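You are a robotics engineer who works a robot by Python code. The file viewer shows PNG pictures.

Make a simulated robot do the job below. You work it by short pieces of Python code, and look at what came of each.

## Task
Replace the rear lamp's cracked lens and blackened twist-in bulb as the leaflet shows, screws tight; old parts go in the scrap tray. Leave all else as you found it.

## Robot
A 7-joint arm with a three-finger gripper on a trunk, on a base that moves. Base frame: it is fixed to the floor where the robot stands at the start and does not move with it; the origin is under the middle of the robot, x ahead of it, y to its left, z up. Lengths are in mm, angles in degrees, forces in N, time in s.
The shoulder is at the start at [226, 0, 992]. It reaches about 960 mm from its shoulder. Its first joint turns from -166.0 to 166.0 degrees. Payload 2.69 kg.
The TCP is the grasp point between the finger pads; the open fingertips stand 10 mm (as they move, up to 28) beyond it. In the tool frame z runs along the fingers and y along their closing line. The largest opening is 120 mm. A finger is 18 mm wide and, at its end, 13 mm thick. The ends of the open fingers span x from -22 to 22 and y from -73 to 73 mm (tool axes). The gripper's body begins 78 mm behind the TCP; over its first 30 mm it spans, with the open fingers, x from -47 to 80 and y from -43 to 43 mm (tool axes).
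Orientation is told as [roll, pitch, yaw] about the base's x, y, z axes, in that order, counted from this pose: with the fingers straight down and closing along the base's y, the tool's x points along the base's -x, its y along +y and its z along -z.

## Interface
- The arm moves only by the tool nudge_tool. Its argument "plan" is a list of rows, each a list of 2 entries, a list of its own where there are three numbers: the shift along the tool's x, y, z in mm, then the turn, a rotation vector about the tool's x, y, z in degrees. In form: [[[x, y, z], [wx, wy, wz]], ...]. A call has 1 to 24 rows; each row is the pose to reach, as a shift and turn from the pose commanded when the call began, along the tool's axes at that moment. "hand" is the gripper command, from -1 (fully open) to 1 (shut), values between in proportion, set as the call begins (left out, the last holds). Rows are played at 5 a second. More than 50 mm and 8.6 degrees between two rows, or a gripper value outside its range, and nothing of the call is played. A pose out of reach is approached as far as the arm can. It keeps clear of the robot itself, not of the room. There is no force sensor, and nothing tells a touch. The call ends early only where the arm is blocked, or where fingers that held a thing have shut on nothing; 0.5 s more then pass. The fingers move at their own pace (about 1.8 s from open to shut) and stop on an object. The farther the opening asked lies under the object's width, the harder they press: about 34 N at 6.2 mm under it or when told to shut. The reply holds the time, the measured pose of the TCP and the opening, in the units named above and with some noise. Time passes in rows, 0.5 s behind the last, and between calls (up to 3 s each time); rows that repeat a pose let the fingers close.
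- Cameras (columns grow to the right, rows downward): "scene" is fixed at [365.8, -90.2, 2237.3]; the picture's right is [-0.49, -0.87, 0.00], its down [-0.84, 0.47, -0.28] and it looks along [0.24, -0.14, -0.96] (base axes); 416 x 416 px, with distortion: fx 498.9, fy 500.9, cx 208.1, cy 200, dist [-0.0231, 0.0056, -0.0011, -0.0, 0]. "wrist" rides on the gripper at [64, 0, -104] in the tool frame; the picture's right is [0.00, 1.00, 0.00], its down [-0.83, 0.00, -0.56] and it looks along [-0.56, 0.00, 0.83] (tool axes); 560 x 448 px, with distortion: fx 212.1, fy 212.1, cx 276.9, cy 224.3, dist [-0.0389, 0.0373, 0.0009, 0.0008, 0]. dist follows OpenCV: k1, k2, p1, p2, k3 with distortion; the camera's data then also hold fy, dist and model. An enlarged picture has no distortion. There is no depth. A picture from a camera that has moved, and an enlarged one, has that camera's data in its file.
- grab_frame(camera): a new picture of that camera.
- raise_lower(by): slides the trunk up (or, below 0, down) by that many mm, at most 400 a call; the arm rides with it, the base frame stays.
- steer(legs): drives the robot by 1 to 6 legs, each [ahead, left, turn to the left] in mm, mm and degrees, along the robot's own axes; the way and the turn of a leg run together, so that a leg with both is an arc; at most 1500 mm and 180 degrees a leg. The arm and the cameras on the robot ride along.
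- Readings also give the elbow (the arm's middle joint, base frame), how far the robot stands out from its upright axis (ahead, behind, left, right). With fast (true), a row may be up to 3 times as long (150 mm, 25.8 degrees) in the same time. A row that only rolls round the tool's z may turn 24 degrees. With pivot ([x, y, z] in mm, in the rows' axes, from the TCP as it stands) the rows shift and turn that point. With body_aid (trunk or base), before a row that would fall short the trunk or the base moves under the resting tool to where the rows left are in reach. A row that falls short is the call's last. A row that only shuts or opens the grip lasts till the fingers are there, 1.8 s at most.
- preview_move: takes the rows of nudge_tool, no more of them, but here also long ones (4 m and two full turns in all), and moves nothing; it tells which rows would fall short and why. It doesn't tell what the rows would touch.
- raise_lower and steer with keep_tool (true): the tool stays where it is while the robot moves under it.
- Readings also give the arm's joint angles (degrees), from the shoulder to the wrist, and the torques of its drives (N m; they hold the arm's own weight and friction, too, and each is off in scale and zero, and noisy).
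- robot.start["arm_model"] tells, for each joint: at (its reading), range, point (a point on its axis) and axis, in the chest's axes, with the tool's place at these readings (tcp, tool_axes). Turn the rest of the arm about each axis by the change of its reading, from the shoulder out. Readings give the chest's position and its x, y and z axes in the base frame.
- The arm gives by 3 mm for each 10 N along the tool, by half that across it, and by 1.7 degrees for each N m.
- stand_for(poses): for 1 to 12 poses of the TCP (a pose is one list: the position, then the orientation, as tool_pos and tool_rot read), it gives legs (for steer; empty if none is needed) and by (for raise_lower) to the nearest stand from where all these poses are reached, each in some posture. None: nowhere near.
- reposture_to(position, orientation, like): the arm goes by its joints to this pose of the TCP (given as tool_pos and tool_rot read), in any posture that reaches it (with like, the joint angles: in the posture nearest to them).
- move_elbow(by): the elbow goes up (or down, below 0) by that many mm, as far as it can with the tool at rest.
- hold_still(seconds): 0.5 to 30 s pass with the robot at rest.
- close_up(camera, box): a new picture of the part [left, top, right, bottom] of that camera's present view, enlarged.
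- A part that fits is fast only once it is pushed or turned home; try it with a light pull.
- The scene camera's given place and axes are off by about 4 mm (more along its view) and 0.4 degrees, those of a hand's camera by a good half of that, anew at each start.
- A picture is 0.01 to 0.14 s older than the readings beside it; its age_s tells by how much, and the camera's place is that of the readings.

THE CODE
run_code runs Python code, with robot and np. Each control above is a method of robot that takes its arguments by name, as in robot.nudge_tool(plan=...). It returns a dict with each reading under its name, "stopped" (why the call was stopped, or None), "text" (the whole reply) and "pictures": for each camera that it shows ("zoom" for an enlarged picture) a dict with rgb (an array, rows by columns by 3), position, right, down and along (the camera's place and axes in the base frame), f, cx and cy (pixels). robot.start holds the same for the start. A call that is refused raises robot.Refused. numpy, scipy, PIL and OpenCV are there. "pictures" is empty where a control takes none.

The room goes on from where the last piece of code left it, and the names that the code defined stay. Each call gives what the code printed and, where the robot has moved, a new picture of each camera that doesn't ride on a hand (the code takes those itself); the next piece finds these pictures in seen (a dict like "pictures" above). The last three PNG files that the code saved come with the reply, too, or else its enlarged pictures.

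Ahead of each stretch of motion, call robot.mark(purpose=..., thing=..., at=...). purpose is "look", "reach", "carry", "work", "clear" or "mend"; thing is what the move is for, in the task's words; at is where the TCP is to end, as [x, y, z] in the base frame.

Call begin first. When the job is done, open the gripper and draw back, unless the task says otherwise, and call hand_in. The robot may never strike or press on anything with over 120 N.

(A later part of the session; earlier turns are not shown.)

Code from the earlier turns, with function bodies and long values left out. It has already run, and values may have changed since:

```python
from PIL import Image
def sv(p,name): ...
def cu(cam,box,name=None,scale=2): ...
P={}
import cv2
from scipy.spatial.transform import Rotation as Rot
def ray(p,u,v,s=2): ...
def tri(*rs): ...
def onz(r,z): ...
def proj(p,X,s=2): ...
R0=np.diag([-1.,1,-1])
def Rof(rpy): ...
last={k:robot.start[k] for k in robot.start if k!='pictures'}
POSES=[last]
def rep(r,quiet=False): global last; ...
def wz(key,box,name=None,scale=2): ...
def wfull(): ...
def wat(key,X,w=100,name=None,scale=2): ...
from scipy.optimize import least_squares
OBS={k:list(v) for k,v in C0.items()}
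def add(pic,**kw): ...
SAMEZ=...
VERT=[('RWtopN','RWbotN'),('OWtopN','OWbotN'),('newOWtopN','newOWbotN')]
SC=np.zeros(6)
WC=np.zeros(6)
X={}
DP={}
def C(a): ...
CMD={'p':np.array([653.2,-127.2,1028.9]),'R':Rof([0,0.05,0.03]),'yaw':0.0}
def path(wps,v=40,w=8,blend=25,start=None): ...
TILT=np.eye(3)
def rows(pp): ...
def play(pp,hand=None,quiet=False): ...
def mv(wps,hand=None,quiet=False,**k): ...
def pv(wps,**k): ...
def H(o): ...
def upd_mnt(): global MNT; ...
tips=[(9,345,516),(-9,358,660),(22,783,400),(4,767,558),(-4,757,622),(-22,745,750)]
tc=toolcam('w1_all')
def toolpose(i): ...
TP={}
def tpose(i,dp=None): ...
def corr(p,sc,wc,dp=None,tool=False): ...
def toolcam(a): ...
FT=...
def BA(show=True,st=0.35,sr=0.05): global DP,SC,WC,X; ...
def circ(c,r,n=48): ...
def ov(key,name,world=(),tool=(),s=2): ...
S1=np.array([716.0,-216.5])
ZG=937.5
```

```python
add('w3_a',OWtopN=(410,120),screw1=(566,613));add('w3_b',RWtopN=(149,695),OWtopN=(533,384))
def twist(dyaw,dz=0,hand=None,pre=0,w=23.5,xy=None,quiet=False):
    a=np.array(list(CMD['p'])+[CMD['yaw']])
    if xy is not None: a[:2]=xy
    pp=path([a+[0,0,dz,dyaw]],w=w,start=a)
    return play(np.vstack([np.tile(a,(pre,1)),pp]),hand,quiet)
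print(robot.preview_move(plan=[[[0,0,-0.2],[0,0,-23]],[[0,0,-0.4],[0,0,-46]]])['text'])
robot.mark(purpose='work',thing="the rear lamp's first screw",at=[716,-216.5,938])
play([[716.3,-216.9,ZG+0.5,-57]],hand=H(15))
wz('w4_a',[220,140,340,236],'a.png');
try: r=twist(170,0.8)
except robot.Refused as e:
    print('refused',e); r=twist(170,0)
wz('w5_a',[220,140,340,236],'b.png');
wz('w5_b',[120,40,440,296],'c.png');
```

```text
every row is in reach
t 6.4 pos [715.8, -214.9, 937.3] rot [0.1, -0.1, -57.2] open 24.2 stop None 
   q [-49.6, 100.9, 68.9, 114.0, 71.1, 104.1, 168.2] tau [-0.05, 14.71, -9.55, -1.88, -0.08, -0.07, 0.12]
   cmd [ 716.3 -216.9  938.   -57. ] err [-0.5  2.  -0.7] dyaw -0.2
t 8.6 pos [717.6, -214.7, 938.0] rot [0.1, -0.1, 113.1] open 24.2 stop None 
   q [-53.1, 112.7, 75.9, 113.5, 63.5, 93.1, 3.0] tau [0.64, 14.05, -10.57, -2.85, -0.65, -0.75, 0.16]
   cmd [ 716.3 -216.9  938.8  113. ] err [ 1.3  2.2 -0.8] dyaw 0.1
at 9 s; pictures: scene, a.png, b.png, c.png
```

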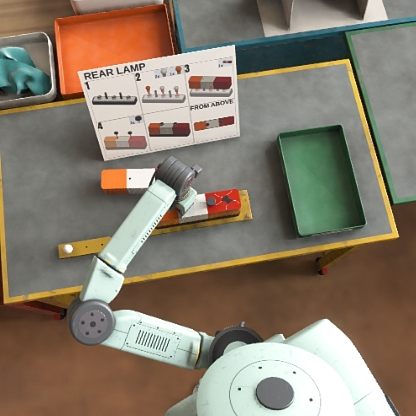

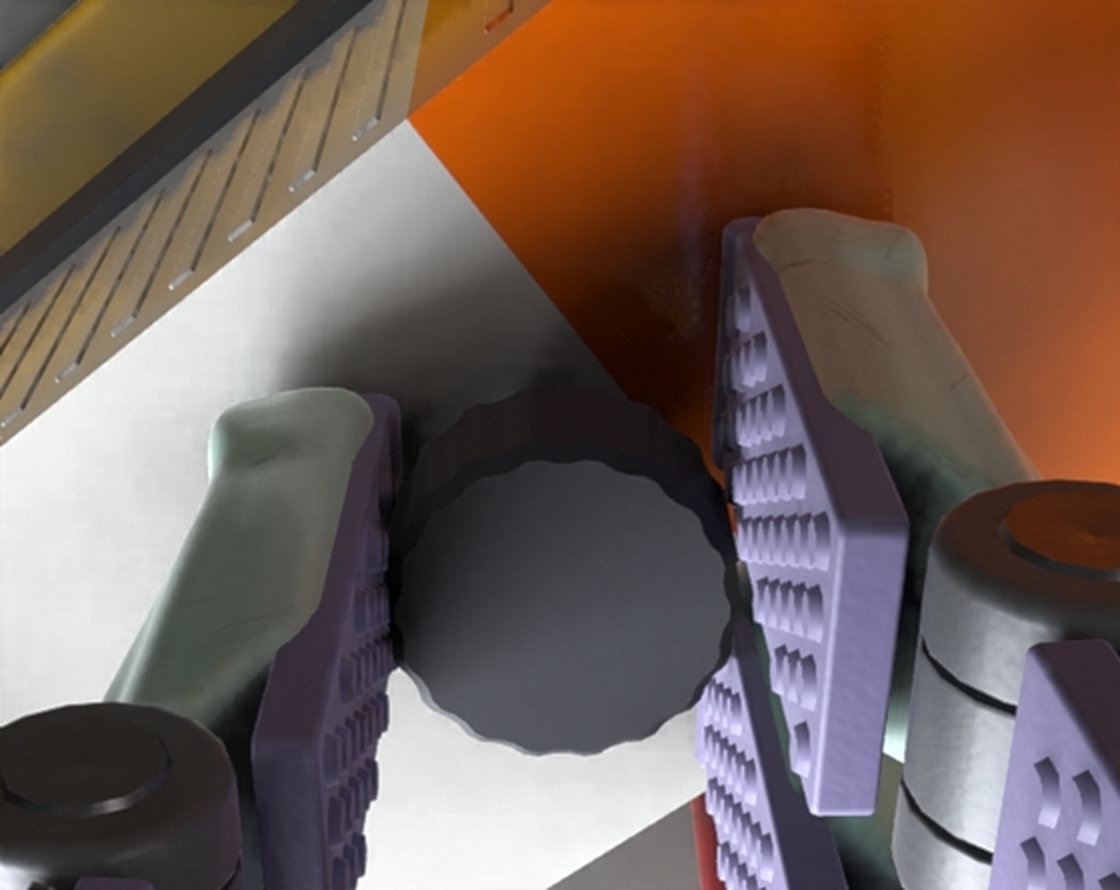

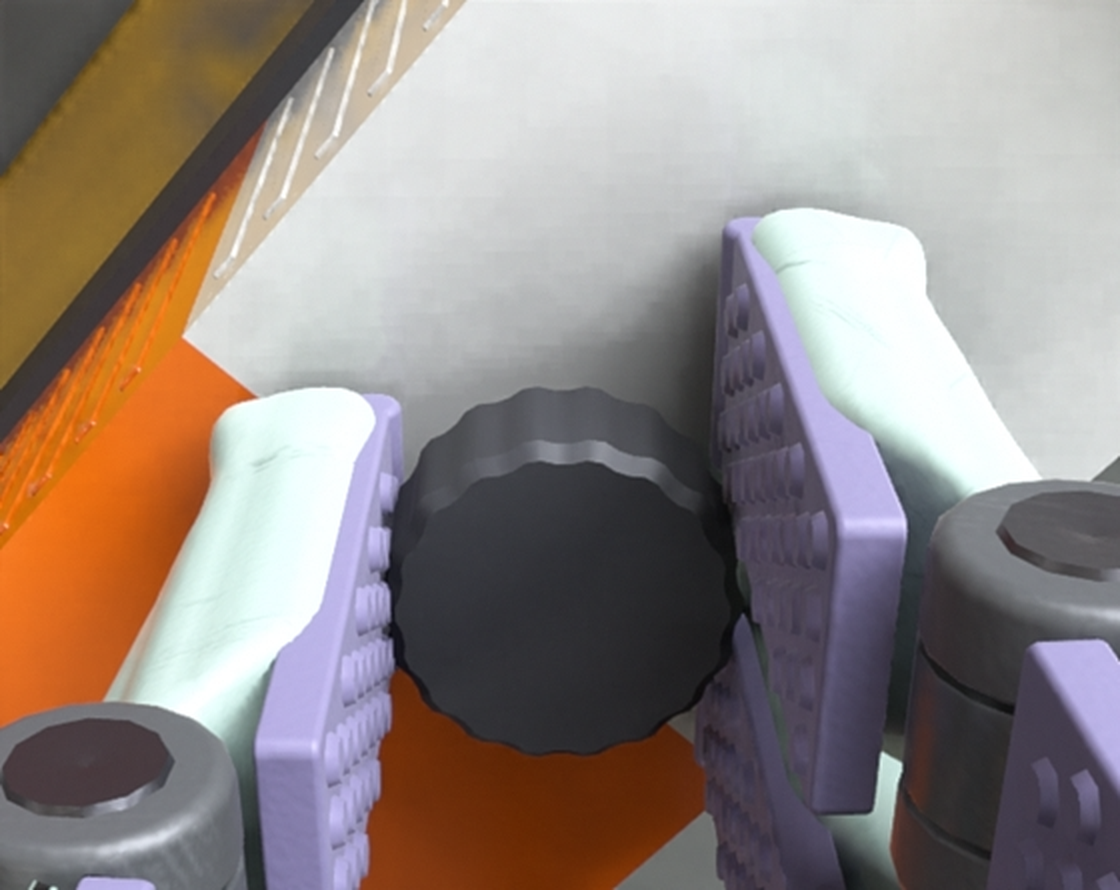

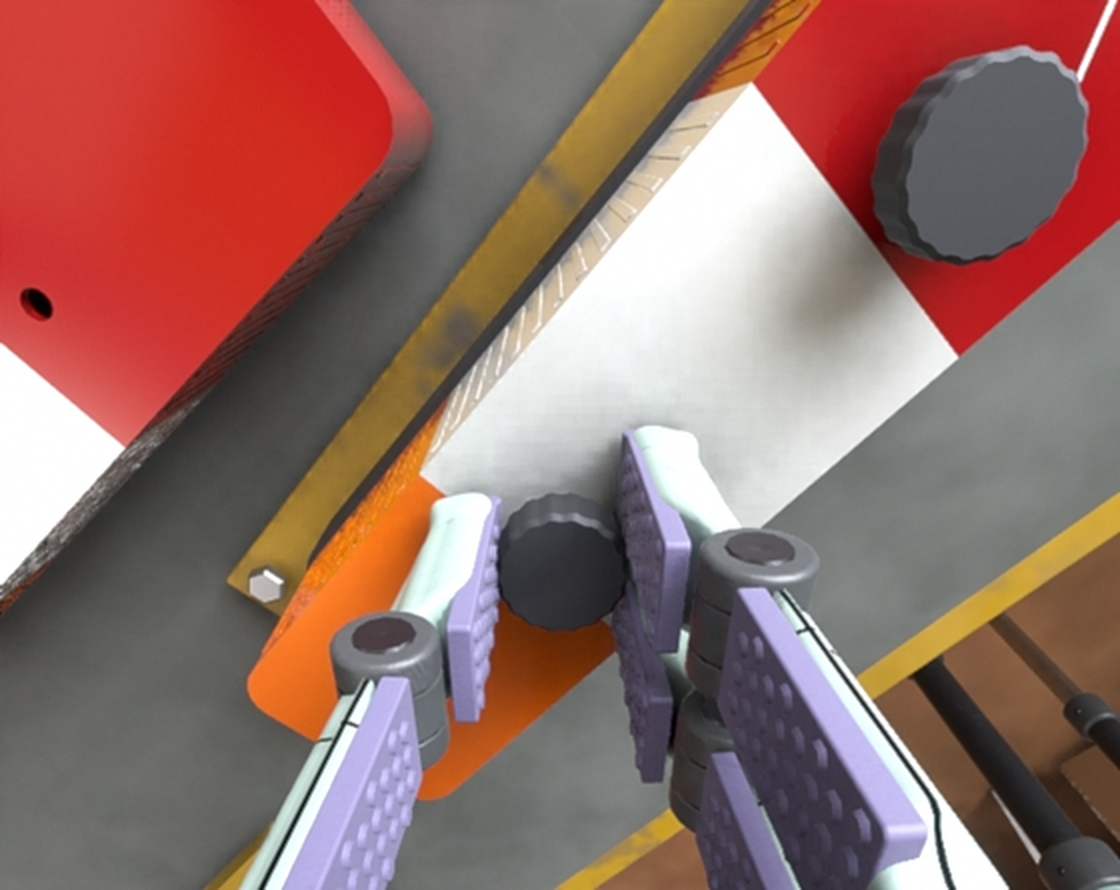

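```python
add('w5_a',OWtopF=(182,336))
add('w5_b',OWtopF=(419,473),RWtopF=(751,83),RWtopN=(958,358),screw2=(995,159),newH2=(36,304),newRWtopN=(125,447),boltLF=(265,585))
BA(show=['screw1','screw2','OWtopN','OWtopF','rackH1','rackH2','bulb'])
for q in DP: print(q,DP[q],POSES[q]['tool_pos'],tpose(q)[0],tpose(q,DP[q])[0])
```

```text
cost 48.2 n 302 SC [ 5.38 -0.98 -3.62  0.05  0.39 -0.47] 
WC [ 1.33 -1.13 -0.53 -0.06 -0.05  0.23] +- [0.29 0.26 0.51 0.06 0.07 0.09]
rackH1 [762.56  67.15 832.05] [0.68 0.46 0.9 ]
rackH2 [747.69  24.64 832.05] [0.6  0.4  0.89]
bulb [778.94 114.26 847.84] [0.81 0.54 1.05]
screw2 [ 687.55 -297.58  923.63] [0.32 0.35 0.6 ]
OWtopN [ 691.74 -197.54  906.51] [0.23 0.23 0.59]
OWtopF [ 746.42 -216.88  906.51] [0.26 0.27 0.59]
screw1 [ 716.08 -215.89  923.6 ] [0.26 0.27 0.62]
big: []
pose 5 of 5 [ 716.72 -215.88  937.74] [  0.11  -0.03 113.09] minus cmd [ 0.42  1.02 -1.06]
0 [ 0.19 -0.14 -0.19  0.02  0.   -0.  ] [572.5, 22.6, 1029.1] [ 572.79   22.73 1029.19] [ 572.97   22.59 1028.99]
1 [-0.24  0.05  0.55 -0.01 -0.02 -0.02] [653.4, -126.8, 1028.7] [ 653.88 -127.18 1028.5 ] [ 653.64 -127.13 1029.05]
2 [-0.28  0.81 -0.35  0.03  0.01  0.03] [720.0, -214.8, 975.4] [ 720.16 -214.57  975.51] [ 719.87 -213.76  975.16]
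3 [ 0.55 -0.34 -0.11 -0.01 -0.01  0.02] [715.4, -215.0, 936.9] [ 714.64 -215.56  937.  ] [ 715.19 -215.9   936.89]
5 [-0.13 -0.16  0.15  0.   -0.   -0.03] [717.6, -214.7, 938.0] [ 716.85 -215.72  937.59] [ 716.72 -215.88  937.74]
at 9 s; pictures: none, as the robot has not moved
```

```python
S1=np.array([716.1,-215.9]);S2=np.array([687.55,-297.6])
r=twist(168,3.0,xy=S1)
wz('w6_a',[220,140,340,236],'a.png');
wz('w6_b',[120,40,440,296],'b.png');
```

```text
t 10.7 pos [713.9, -215.2, 937.5] rot [0.2, -0.1, -78.9] open 24.2 stop None 
   q [-54.2, 115.1, 76.9, 113.9, 62.0, 90.8, -164.0] tau [-0.73, 15.5, -12.09, -5.29, 0.29, -0.08, 0.15]
   cmd [ 716.1 -215.9  941.8  281. ] err [-2.2  0.7 -4.3] dyaw 0.1
at 11 s; pictures: scene, a.png, b.png
```

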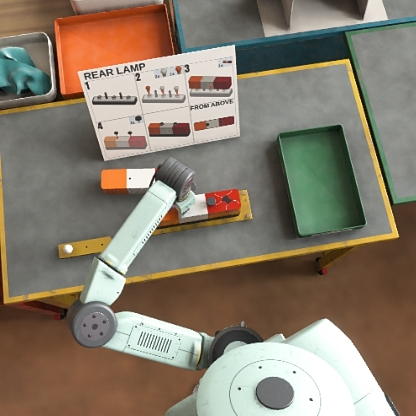

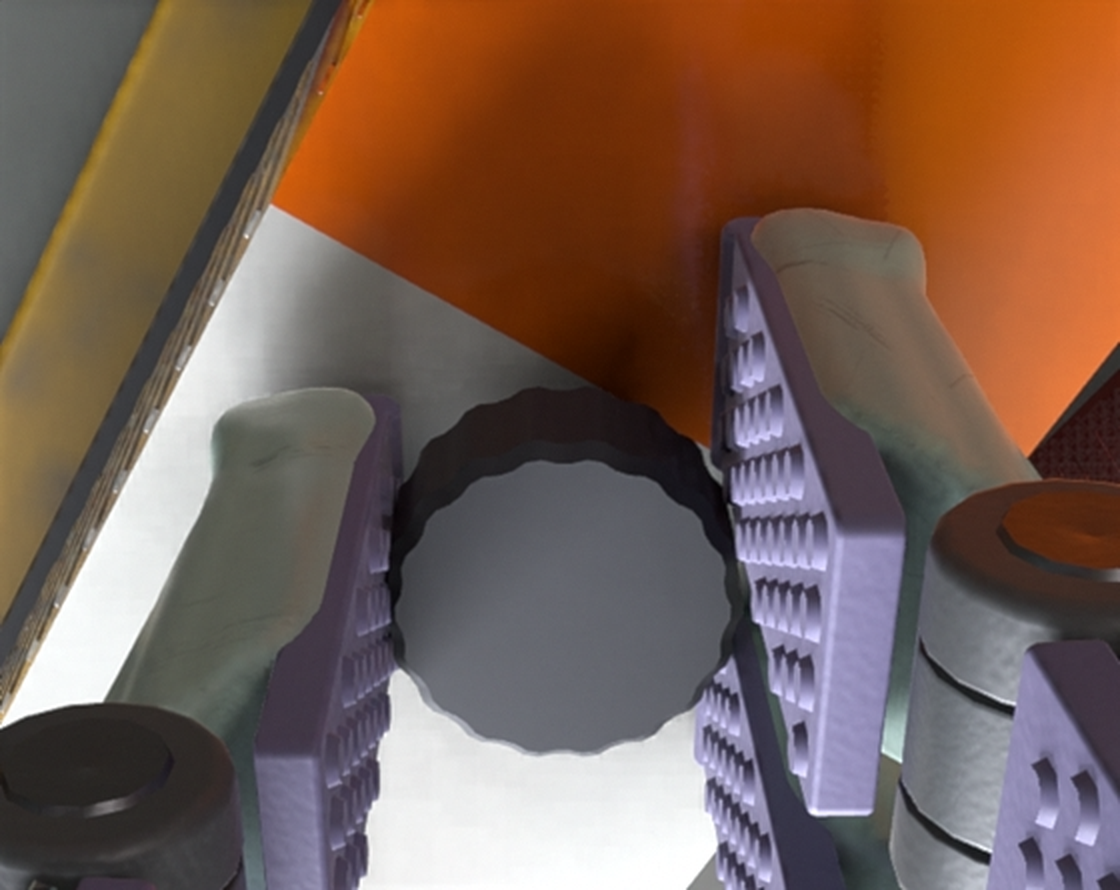

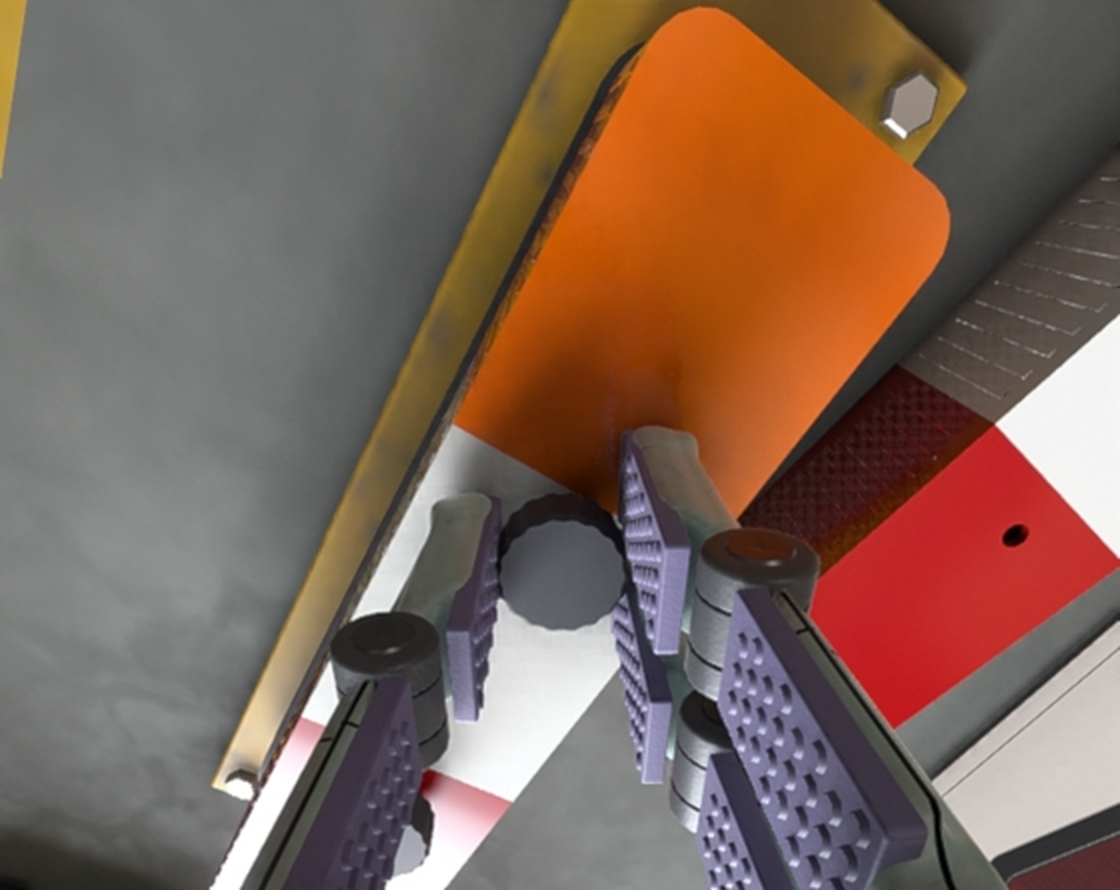

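```python
def pnp(obs,quiet=False):
    i=P[obs[0][0]]['pose']
    def f(dp):
        res=[]
        for a,k,u,v in obs: res+=list((proj(corr(P[a],SC,WC,dp),X[k])-[u,v])/1.5)
        return np.r_[res,dp/[.6,.6,.4,.04,.04,.04]]
    s=least_squares(f,np.zeros(6),loss='soft_l1',f_scale=1.5);DP[i]=s.x;t,R=tpose(i,s.x)
    if not quiet: print('pnp pose',t,Rot.from_matrix(R@R0).as_euler('xyz',degrees=True),'minus cmd',t-POSES[i].get('cmd',np.zeros(4))[:3],'res',{o[1]:round(float(np.linalg.norm(s.fun[2*j:2*j+2])*1.5),1) for j,o in enumerate(obs)})
    return t,R
def corner(p,uv,rad=9):
    im=cv2.GaussianBlur(p['rgb'].astype(np.float32),(0,0),0.8);gx=cv2.Sobel(im,cv2.CV_32F,1,0)/8;gy=cv2.Sobel(im,cv2.CV_32F,0,1)/8
    a=(gx*gx).sum(2);b=(gx*gy).sum(2);c=(gy*gy).sum(2);m=np.sqrt(a+c)+1e-6;k=(m>3)/m
    q=(np.array(uv,float)+.5)/2-.5;yy,xx=np.mgrid[:im.shape[0],:im.shape[1]]
    for rr in (rad*1.6,rad,rad,rad):
        d=np.hypot(xx-q[0],yy-q[1]);w=((d<rr)&(d>2))*k
        A=np.array([[(w*a).sum(),(w*b).sum()],[(w*b).sum(),(w*c).sum()]]);B=np.array([(w*(a*xx+b*yy)).sum(),(w*(b*xx+c*yy)).sum()])
        ev=np.linalg.eigvalsh(A)
        if ev[0]<0.04*ev[1] or ev[0]<50: return None
        q=np.linalg.solve(A,B)
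    dx=xx-q[0];dy=yy-q[1];rms=np.sqrt((w*(a*dx*dx+2*b*dx*dy+c*dy*dy)).sum()/(w*(a+c)).sum())
    return (q+.5)*2-.5 if rms<2.0 else None
LM=['OWtopN','OWtopF','RWtopN','RWtopF','newOWtopN','newOWtopF','newRWtopN','newRWtopF']
def loc(lm=None):
    i=len(POSES)-1;f=wfull();f['pose']=i;P['f%d'%i]=f;obs=[]
    for k in (lm or LM):
        c=C('f%d'%i);u,v=proj(c,X[k],1)
        if not(12<u<548 and 12<v<325) or (X[k]-c['position'])@c['along']<20: continue
        key='l%d_%s'%(i,k);wat(key,X[k],140);pr=proj(C(key),X[k]);q=corner(P[key],pr)
        if q is not None and np.linalg.norm(q-pr)<20: obs.append((key,k,*q))
    return pnp(obs) if obs else print('no landmarks')
pnp([('w6_a','OWtopN',270,205),('w6_b','boltLF',912,103),('w6_b','newRWtopN',995,423),('w6_b','newH2',1015,535),('w6_b','RWtopF',510,802),('w6_b','RWtopN',301,717)])
loc();
```

```text
pnp pose [ 715.47 -215.38  938.06] [  0.21   0.02 -78.88] minus cmd [-0.63  0.52 -3.74] res {'OWtopN': 1.3, 'boltLF': 1.3, 'newRWtopN': 1.4, 'newH2': 1.3, 'RWtopF': 2.4, 'RWtopN': 1.2}
pnp pose [ 715.49 -215.37  938.08] [  0.21   0.03 -78.88] minus cmd [-0.61  0.53 -3.72] res {'RWtopF': 0.9, 'newOWtopN': 1.1, 'newRWtopN': 0.7, 'newRWtopF': 1.9}
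at 11 s; pictures: 076_zoom.png, 078_zoom.png, 080_zoom.png
```

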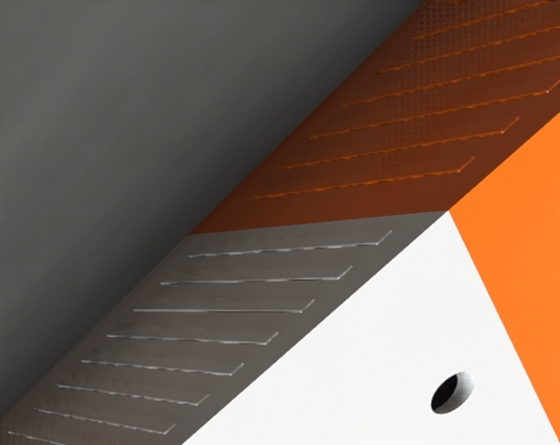

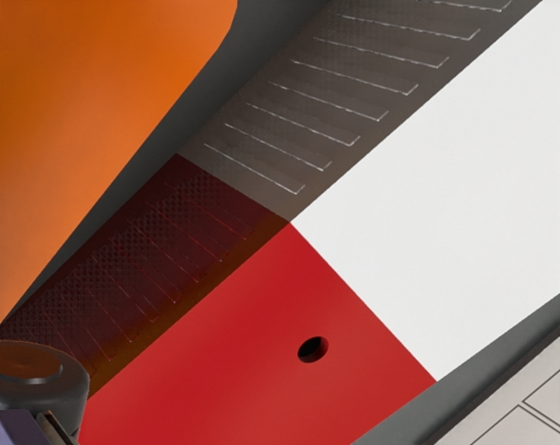

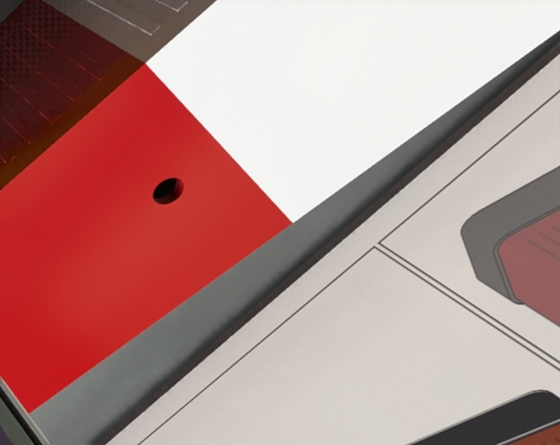

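```python
def fin(name='a.png',box=[220,140,340,236]):
    return wz('k%d'%(len(POSES)-1),box,name,1)
zg=938.5
for n in range(2):
    twist(-57-CMD['yaw'],zg-CMD['p'][2],hand=H(37),pre=1)
    twist(338,4.0,hand=H(15),pre=1)
    t,R=loc()
    if t[2]-CMD['p'][2]>-2.2: print('free?');break
    zg+=0.95
fin();
```

```text
t 15.0 pos [714.4, -215.2, 937.5] rot [-0.1, -0.1, -57.0] open 36.4 stop None 
   q [-49.4, 100.8, 68.7, 113.7, 71.0, 104.5, 168.3] tau [0.26, 14.7, -9.49, -1.92, -0.02, 0.07, 0.12]
   cmd [ 716.1 -215.9  938.5  -57. ] err [-1.7  0.7 -1. ] dyaw 0.0
t 19.5 pos [715.5, -215.9, 938.6] rot [-0.1, -0.2, -79.0] open 24.0 stop None 
   q [-54.0, 114.9, 76.7, 113.6, 61.9, 91.2, -163.9] tau [-0.42, 16.28, -12.87, -5.89, 0.34, -0.35, 0.07]
   cmd [ 716.1 -215.9  942.5  281. ] err [-0.6  0.  -3.9] dyaw 0.0
pnp pose [ 715.62 -215.52  938.74] [ -0.06  -0.08 -79.01] minus cmd [-0.48  0.38 -3.76] res {'RWtopF': 1.8, 'newOWtopN': 1.8, 'newRWtopN': 0.8, 'newRWtopF': 1.3}
t 23.7 pos [716.2, -215.7, 939.2] rot [0.0, -0.1, -57.4] open 36.9 stop None 
   q [-49.3, 100.8, 68.5, 113.4, 70.8, 104.7, 168.7] tau [0.05, 14.99, -9.27, -2.06, 0.03, 0.05, 0.08]
   cmd [ 716.1  -215.9   939.45  -57.  ] err [ 0.1   0.2  -0.25] dyaw -0.4
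t 28.1 pos [715.5, -215.5, 940.9] rot [-0.2, -0.1, -79.1] open 24.1 stop None 
   q [-53.7, 114.0, 76.1, 113.4, 62.4, 92.3, -164.1] tau [-1.39, 14.71, -11.05, -4.75, 0.78, 0.48, 0.07]
   cmd [ 716.1  -215.9   943.45  281.  ] err [-0.6   0.4  -2.55] dyaw -0.1
pnp pose [ 715.6  -215.72  940.69] [ -0.19   0.01 -79.13] minus cmd [-0.5   0.18 -2.76] res {'RWtopF': 1.7, 'newOWtopN': 2.2, 'newRWtopN': 0.6, 'newRWtopF': 1.5}
at 28 s; pictures: scene, a.png
```

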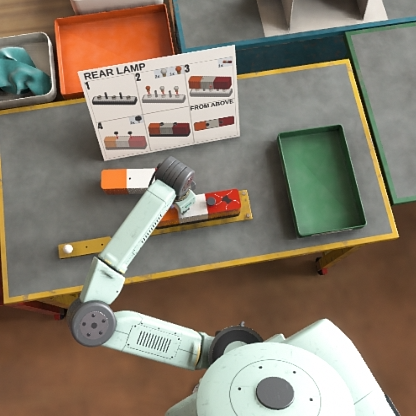

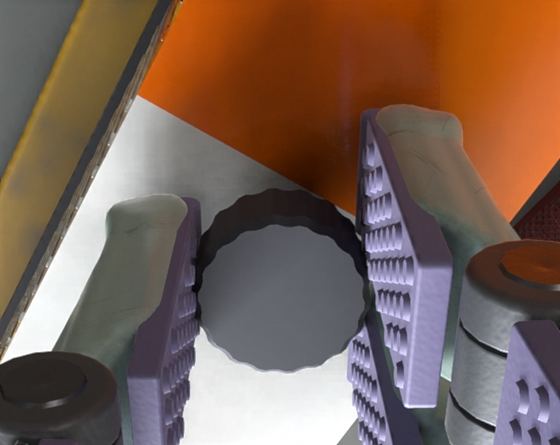

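```python
AM=robot.start['arm_model']
def fk(q):
    T=np.eye(4);ax=[];pt=[];Ts=[]
    for i in range(7):
        a=np.array(AM['axis'][i],float);a/=np.linalg.norm(a);p=np.array(AM['point'][i],float)
        ax.append(T[:3,:3]@a);pt.append(T[:3,:3]@p+T[:3,3])
        R=Rot.from_rotvec(a*np.radians(q[i]-AM['at'][i])).as_matrix();M=np.eye(4);M[:3,:3]=R;M[:3,3]=p-R@p;T=T@M;Ts.append(T)
    tcp=T[:3,:3]@AM['tcp']+T[:3,3]
    J=np.array([np.cross(a,tcp-p) for a,p in zip(ax,pt)]).T/1000
    return tcp,J,ax,pt,Ts
def force(t):
    tcp,J,*_=fk(t['joint angles']);return np.linalg.lstsq(J.T,np.array(t['joint torques']),rcond=None)[0]
for i,t in enumerate(POSES): print(i,t['tool_rot'][2],t['opening'],force(t),fk(t['joint angles'])[0]+[205.6,-150,992],t.get('cmd'))
def onaxis(r,xy):
    o,d=r;s=((np.array(xy)-o[:2])@d[:2])/(d[:2]@d[:2]);return o+s*d
print(onaxis(ray(C('w3_a'),566,613),S1),onaxis(ray(C('w6_a'),566,613),S1),onaxis(ray(C('k10'),566,603),S1))
```

```text
0 0.1 120.1 [-7.17 -0.26 37.92] [ 653.44 -126.83 1029.25] None
1 0.0 120.1 [-7.28 -0.15 37.73] [ 653.44 -126.83 1029.25] None
2 -60.0 45.6 [-6.38  3.53 39.72] [ 719.41 -212.85  974.77] [ 719.  -213.3  975.   -60. ]
3 -57.2 45.6 [-5.42  4.25 38.94] [ 714.59 -215.13  936.7 ] [ 716.  -216.5  937.5  -57. ]
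4 -57.2 24.2 [-5.05  3.1  39.18] [ 715.07 -214.98  936.88] [ 716.3 -216.9  938.   -57. ]
5 113.1 24.2 [-7.39  1.79 41.01] [ 715.66 -215.74  937.9 ] [ 716.3 -216.9  938.8  113. ]
6 -78.9 24.2 [-5.65  5.38 48.1 ] [ 714.55 -214.48  938.85] [ 716.1 -215.9  941.8  281. ]
7 -57.0 36.4 [-4.82  2.65 38.97] [ 715.33 -215.    938.26] [ 716.1 -215.9  938.5  -57. ]
8 -79.0 24.0 [-4.71  4.65 50.42] [ 714.77 -215.07  940.25] [ 716.1 -215.9  942.5  281. ]
9 -57.4 36.9 [-4.43  3.07 38.9 ] [ 715.69 -215.15  940.02] [ 716.1  -215.9   939.45  -57.  ]
10 -79.1 24.1 [-5.15  6.84 44.85] [ 714.94 -214.68  941.37] [ 716.1  -215.9   943.45  281.  ]
[ 716.15 -215.87  923.7 ] [ 716.45 -215.82  924.64] [ 716.41 -215.83  926.47]
at 28 s; pictures: none, as the robot has not moved
```

```python
zg=940.6
for n in range(3):
    twist(-57-CMD['yaw'],zg-CMD['p'][2],hand=H(37),pre=1,quiet=True)
    twist(338,4.5,hand=H(15),pre=1)
    t,R=loc();F=force(last);print('F',F)
    if t[2]-CMD['p'][2]>-2.2 or F[2]<43.5: print('free?');break
    zg+=0.95
fin();
```

```text
t 36.8 pos [715.4, -215.5, 940.7] rot [0.2, -0.1, -79.1] open 23.8 stop None 
   q [-53.6, 112.9, 75.3, 113.7, 63.3, 93.1, -164.8] tau [-0.44, 16.26, -12.89, -5.42, 0.24, -0.25, 0.03]
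   cmd [ 716.1 -215.9  945.1  281. ] err [-0.7  0.4 -4.4] dyaw -0.1
pnp pose [ 715.45 -215.66  941.36] [  0.21  -0.04 -79.11] minus cmd [-0.65  0.24 -3.74] res {'RWtopF': 1.0, 'newOWtopN': 1.4, 'newRWtopN': 0.7, 'newRWtopF': 1.8}
F [-5.04  4.6  49.95]
t 45.3 pos [714.9, -215.9, 944.8] rot [0.0, 0.2, -79.0] open 24.6 stop None 
   q [-53.7, 114.7, 75.8, 113.1, 62.0, 92.6, -164.2] tau [-0.26, 13.65, -9.33, -3.73, -0.12, 0.01, 0.15]
   cmd [ 716.1  -215.9   946.05  281.  ] err [-1.2   0.   -1.25] dyaw 0.0
pnp pose [ 715.49 -215.37  945.82] [  0.01   0.25 -78.95] minus cmd [-0.61  0.53 -0.23] res {'RWtopF': 0.6, 'newRWtopN': 1.1, 'newRWtopF': 2.4}
F [-6.16  4.21 39.13]
free?
at 45 s; pictures: scene, a.png
```

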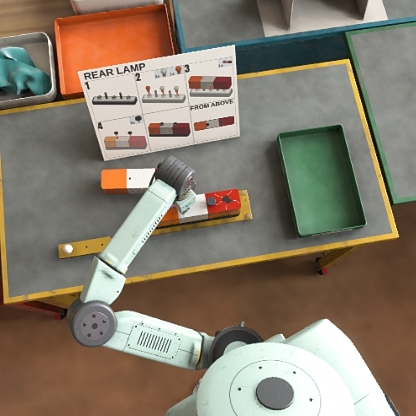

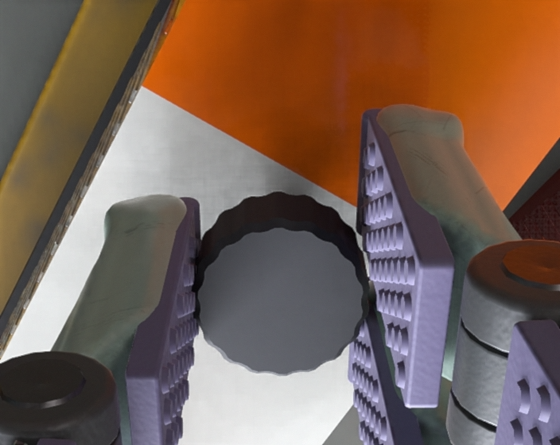

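```python
RH1=X['rackH1'][:2].copy();RH2=X['rackH2'][:2].copy()
robot.mark(purpose='carry',thing="the first screw, to the rack",at=[*RH1,866])
def rollmove(wps,hand=None,**k):
    try: return mv(wps,hand,w=22,**k)
    except robot.Refused as e:
        print('refused',e);return mv(wps,hand,w=8.4,**k)
pp1=path([[*S1,962,281]],v=10)[:-1]
pp2=path([[*S1,978,281],[738,-90,975,180],[*RH1,925,72],[*RH1,905,70.7]],start=pp1[-1],w=22,blend=12)
try: play(np.vstack([pp1,pp2]))
except robot.Refused as e:
    print('refused',e)
wat('w7_a',[*RH1,832],170,'a.png');wz('w7_all',[0,0,560,448],'b.png');
```

```text
refused row 4 steps farther than a row can; nothing moved
at 45 s; pictures: scene, a.png, b.png
```

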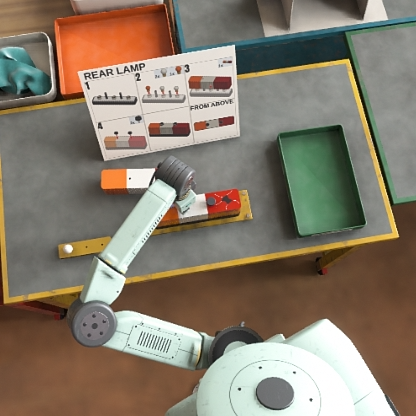

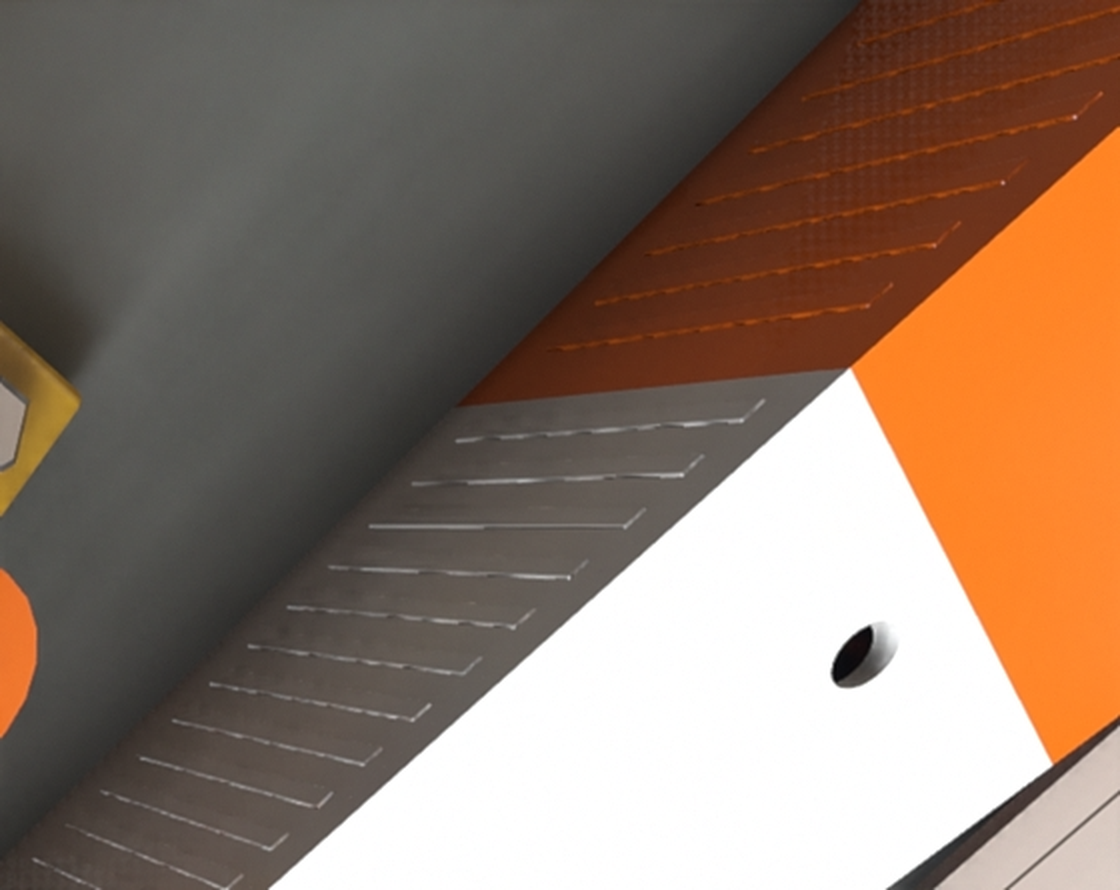

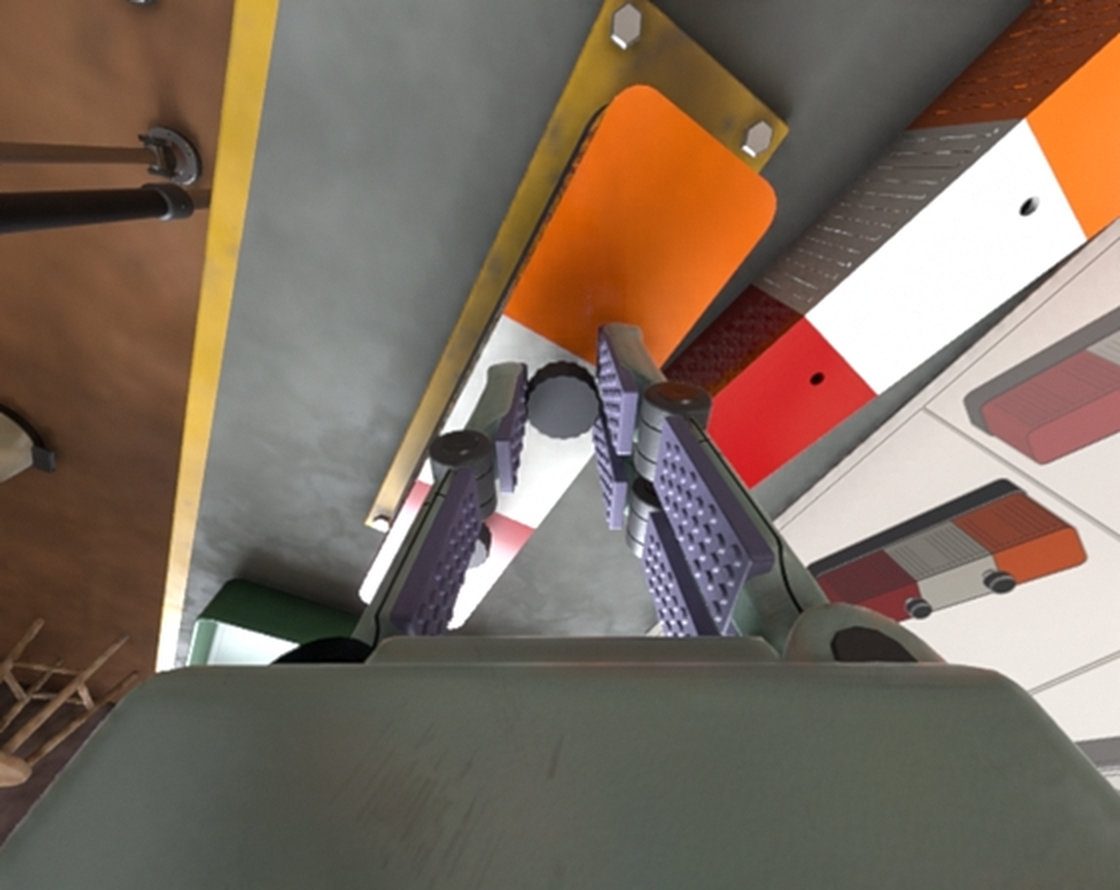

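```python
for k in ['w7_a','w7_all']: P.pop(k)
def play(pp,hand=None,quiet=False,fast=False):
    pp=np.array(pp,float)
    for i in range(0,len(pp),24):
        ch=pp[i:i+24];kw={} if hand is None or i else {'hand':hand}
        if fast: kw['fast']=True
        r=robot.nudge_tool(plan=rows(ch),**kw)
        CMD['p']=ch[-1,:3].copy();CMD['yaw']=ch[-1,3];CMD['R']=TILT@Rof([0,0,ch[-1,3]])
        rep(r,quiet or (i+24<len(pp) and not r['stopped']));last['cmd']=ch[-1].copy()
        if r['stopped']: print(r['text']);raise RuntimeError('stopped')
    if not quiet: print('   cmd',pp[-1],'err',np.array(r['tool_pos'])-CMD['p'],'dyaw',round((r['tool_rot'][2]-CMD['yaw']+180)%360-180,2),'F',force(last))
    return r
def mv(wps,hand=None,quiet=False,fast=False,**k): return play(path(wps,**k),hand,quiet,fast)
robot.mark(purpose='carry',thing="the first screw, to the rack",at=[*RH2,864])
pp1=np.array([[715.8,-215.7,z,281] for z in (950,956,964)])
pp2=path([[*S1,982,281],[735,-80,975,262],[*RH2,930,250.7],[*RH2,905,250.7]],start=pp1[-1],blend=20)
play(np.vstack([pp1,pp2]))
wz('w7_a',[190,50,370,194],'a.png');wz('w7_all',[0,0,560,448],'b.png');
```

```text
t 48.1 pos [748.1, 25.7, 904.9] rot [0.0, 0.0, -109.3] open 24.6 stop None 
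   q [-75.4, 102.2, 77.3, 104.1, 74.9, 99.0, -102.0] tau [-0.66, 16.71, -10.54, -1.36, -0.02, -0.08, 0.05]
   cmd [747.69  24.64 905.   250.7 ] err [ 0.41  1.06 -0.1 ] dyaw 0.0 F [-6.6   1.15 40.49]
at 48 s; pictures: scene, a.png, b.png
```

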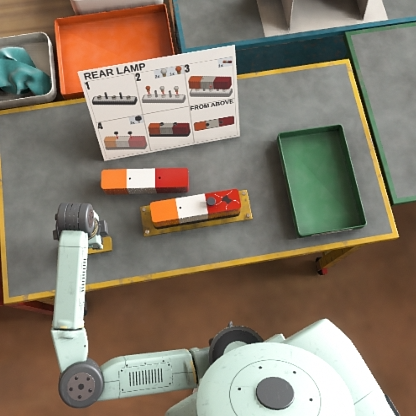

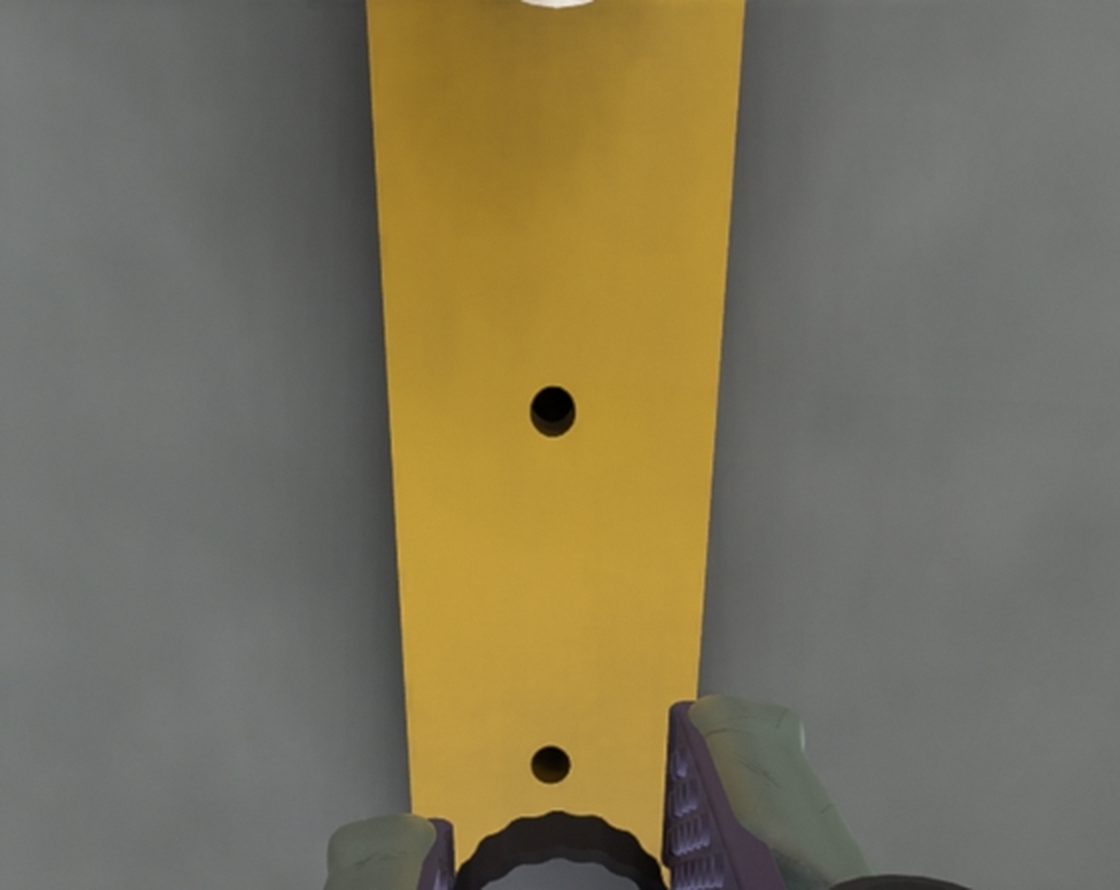

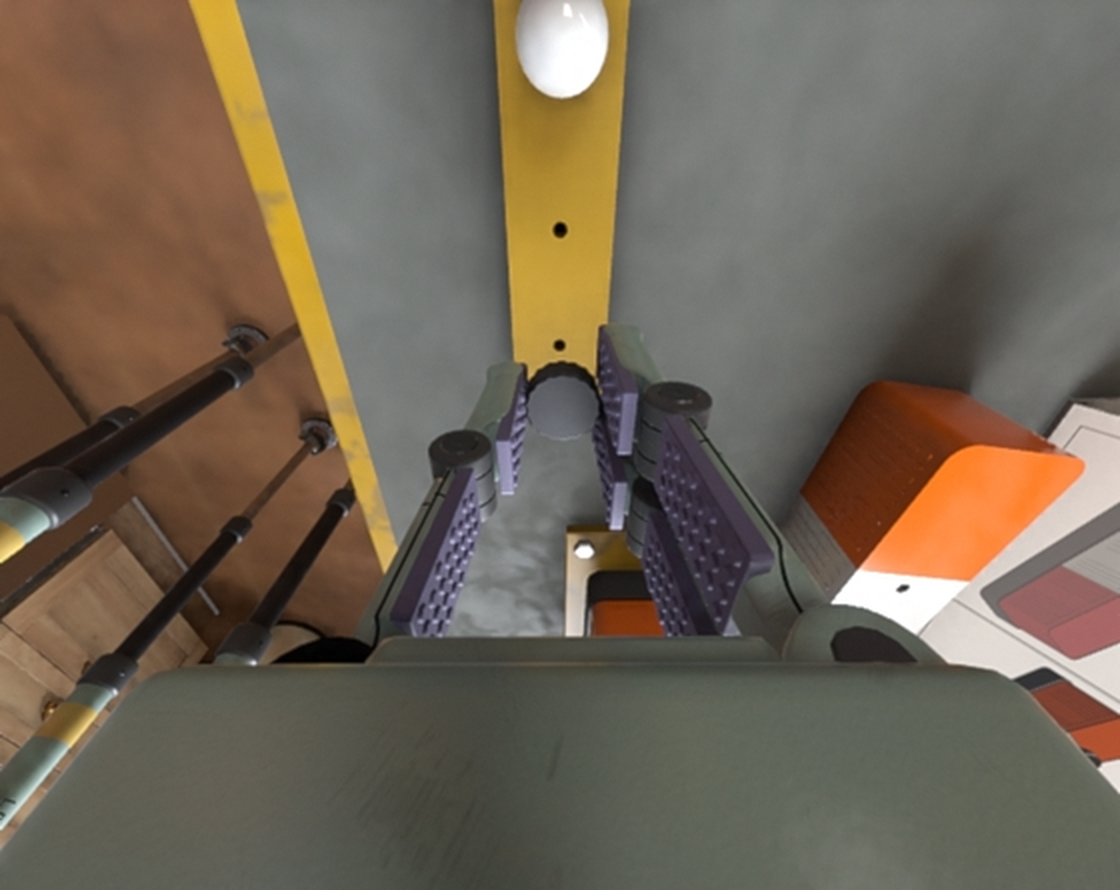

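```python
add('w7_a',rackH1=(552.7,411),rackH2=(550.3,764.5))
wz('w7_b',[260,220,500,412],'a.png');wz('w7_k',[220,140,340,236],'b.png');
P['s_l3']=cu('scene',[135,175,205,245],'c.png')
wz('w7_c',[220,0,340,96]);
```

```text
at 48 s; pictures: a.png, b.png, c.png
```

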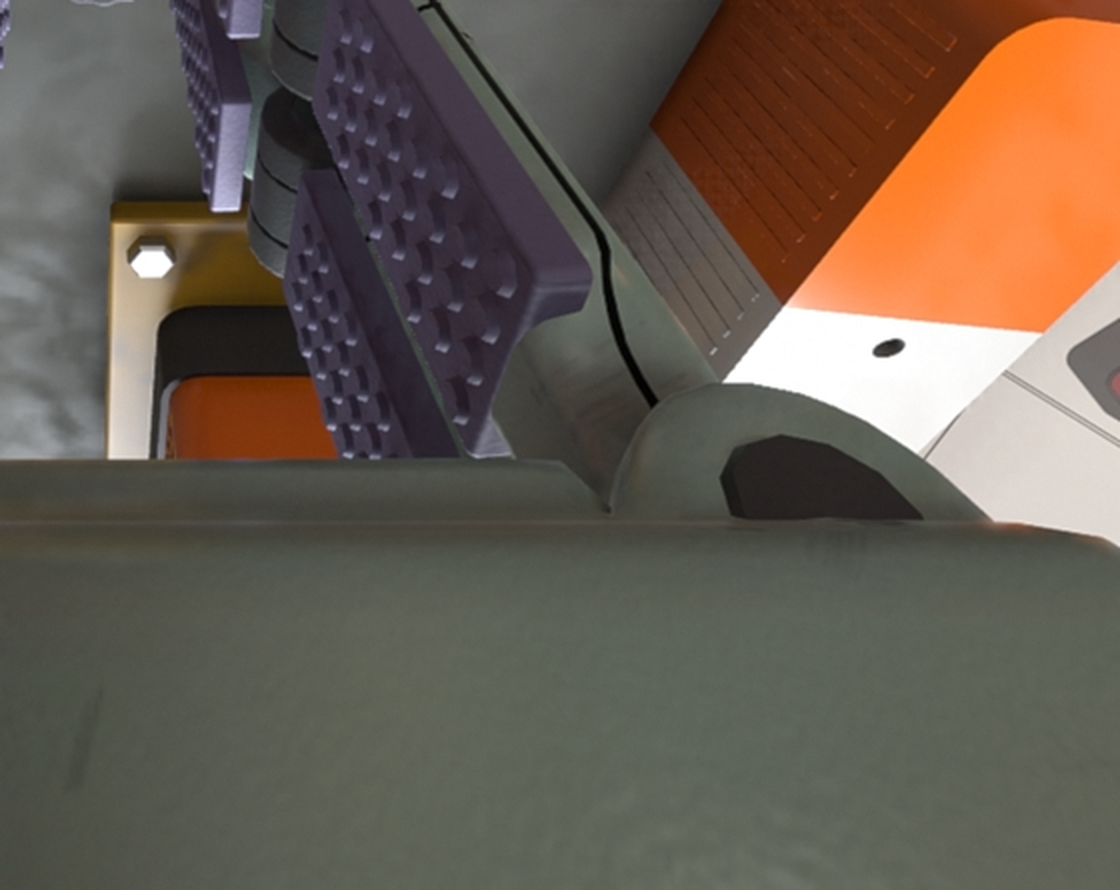

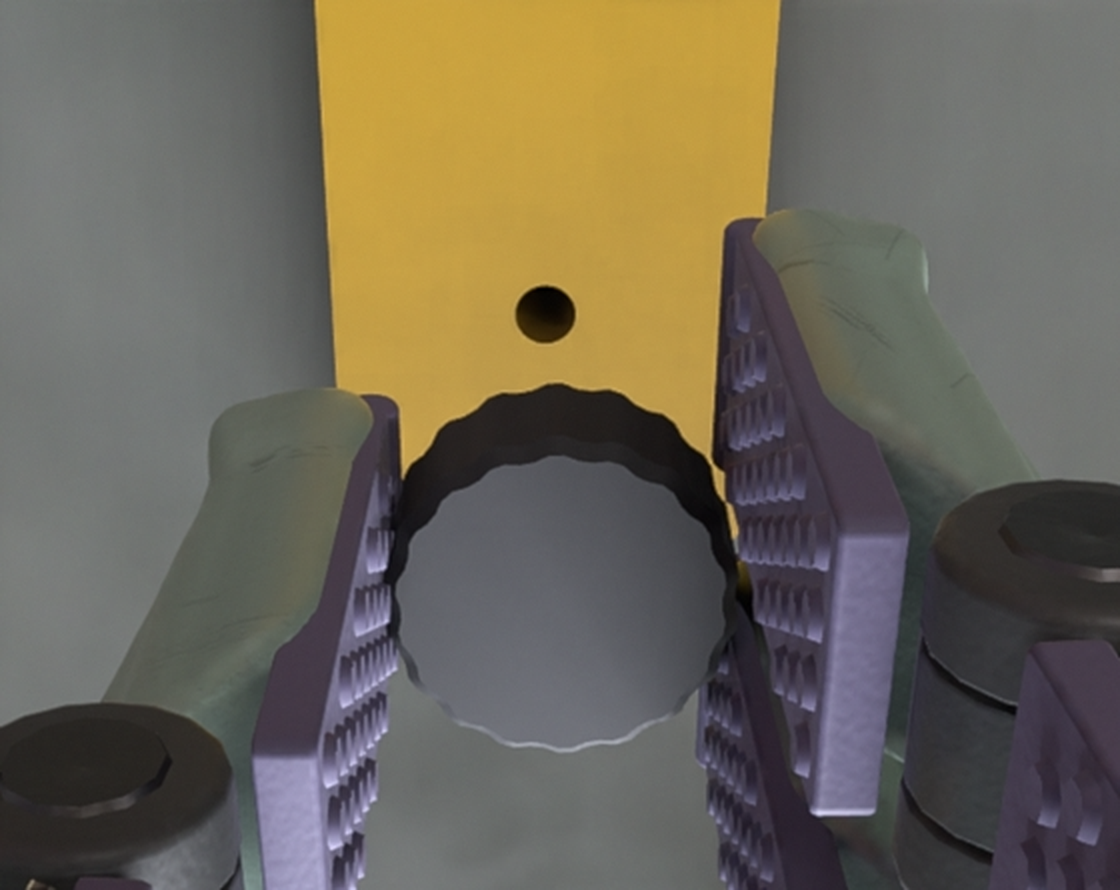

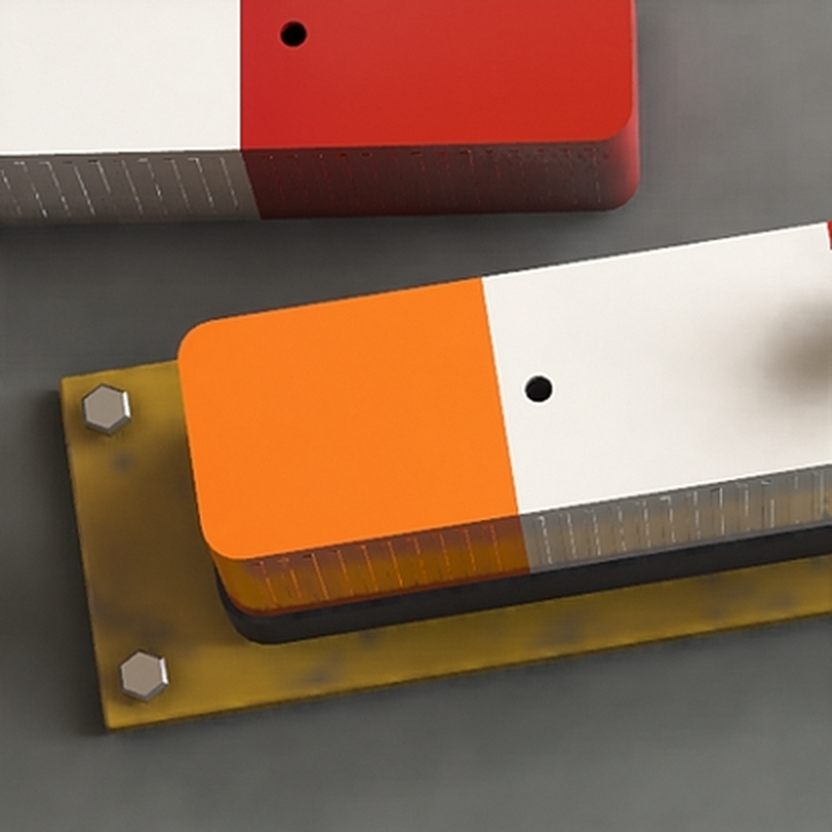

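```python
add('w7_b',boltLN=(151,263),newH1=(889,348),newOWtopN=(783,307),newOWtopF=(1043,332),newOWbotN=(651,126))
add('w7_k',rackH2=(545,314))
BA(show=['screw1','screw2','rackH1','rackH2','bulb'])
def knob(key,ul,ur,vt,vb,zk):
    tc=toolcam(key);um=(ul+ur)/2;a=onz(ray(tc,um,vt),zk);b=onz(ray(tc,um,vb),zk);c=(a+b)/2;vm=proj(tc,c)[1]
    l=onz(ray(tc,ul,vm),zk);r=onz(ray(tc,ur,vm),zk);c[1]=(l[1]+r[1])/2
    return c,np.linalg.norm(a-b),np.linalg.norm(l-r)
for zk in (13,13.5,14,14.5): print(knob('w7_k',398,730,456,747,zk))
t,R=tpose(14,DP[14]);print('axis in tool at pose 14',R.T@(np.array([*X['screw1'][:2],t[2]-14])-t))
print('hole from scene',onz(ray(C('s_l3'),538.5,388.5),906.5))
i=len(POSES)-1;t,R=tpose(i,DP[i]);print('H2 in tool',R.T@(X['rackH2']-t))
print('hole dia',np.linalg.norm(onz(ray(C('w7_k'),515.5,314),832)-onz(ray(C('w7_k'),575,314),832)))
```

```text
cost 50.1 n 324 SC [ 5.55 -1.35 -3.31  0.04  0.38 -0.54] 
WC [ 1.37 -1.17 -0.65 -0.05 -0.02  0.17] +- [0.28 0.25 0.5  0.06 0.06 0.07]
rackH1 [762.2   67.18 832.16] [0.38 0.33 0.64]
rackH2 [747.33  24.67 832.17] [0.32 0.29 0.63]
bulb [778.46 114.27 848.  ] [0.63 0.43 0.96]
screw2 [ 687.6  -297.53  923.76] [0.32 0.34 0.57]
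screw1 [ 716.02 -215.82  923.73] [0.25 0.25 0.58]
big: []
pose 15 of 15 [747.89  25.54 904.55] [   0.      0.08 -109.24] minus cmd [ 0.2   0.89 -0.45]
(array([-0.  ,  0.68, 13.  ]), np.float64(22.673756492763868), np.float64(22.804454311229588))
(array([-0.28,  0.69, 13.5 ]), np.float64(22.769914065523626), np.float64(22.901166162897322))
(array([-0.55,  0.7 , 14.  ]), np.float64(22.86607163828335), np.float64(22.997878014565053))
(array([-0.83,  0.71, 14.5 ]), np.float64(22.962229211043113), np.float64(23.094589866232788))
Traceback (most recent call last):
  File "code28", line 10, in <module>
    t,R=tpose(14,DP[14]);print('axis in tool at pose 14',R.T@(np.array([*X['screw1'][:2],t[2]-14])-t))
                 ~~^^^^
KeyError: 14
at 48 s; pictures: none, as the robot has not moved
```

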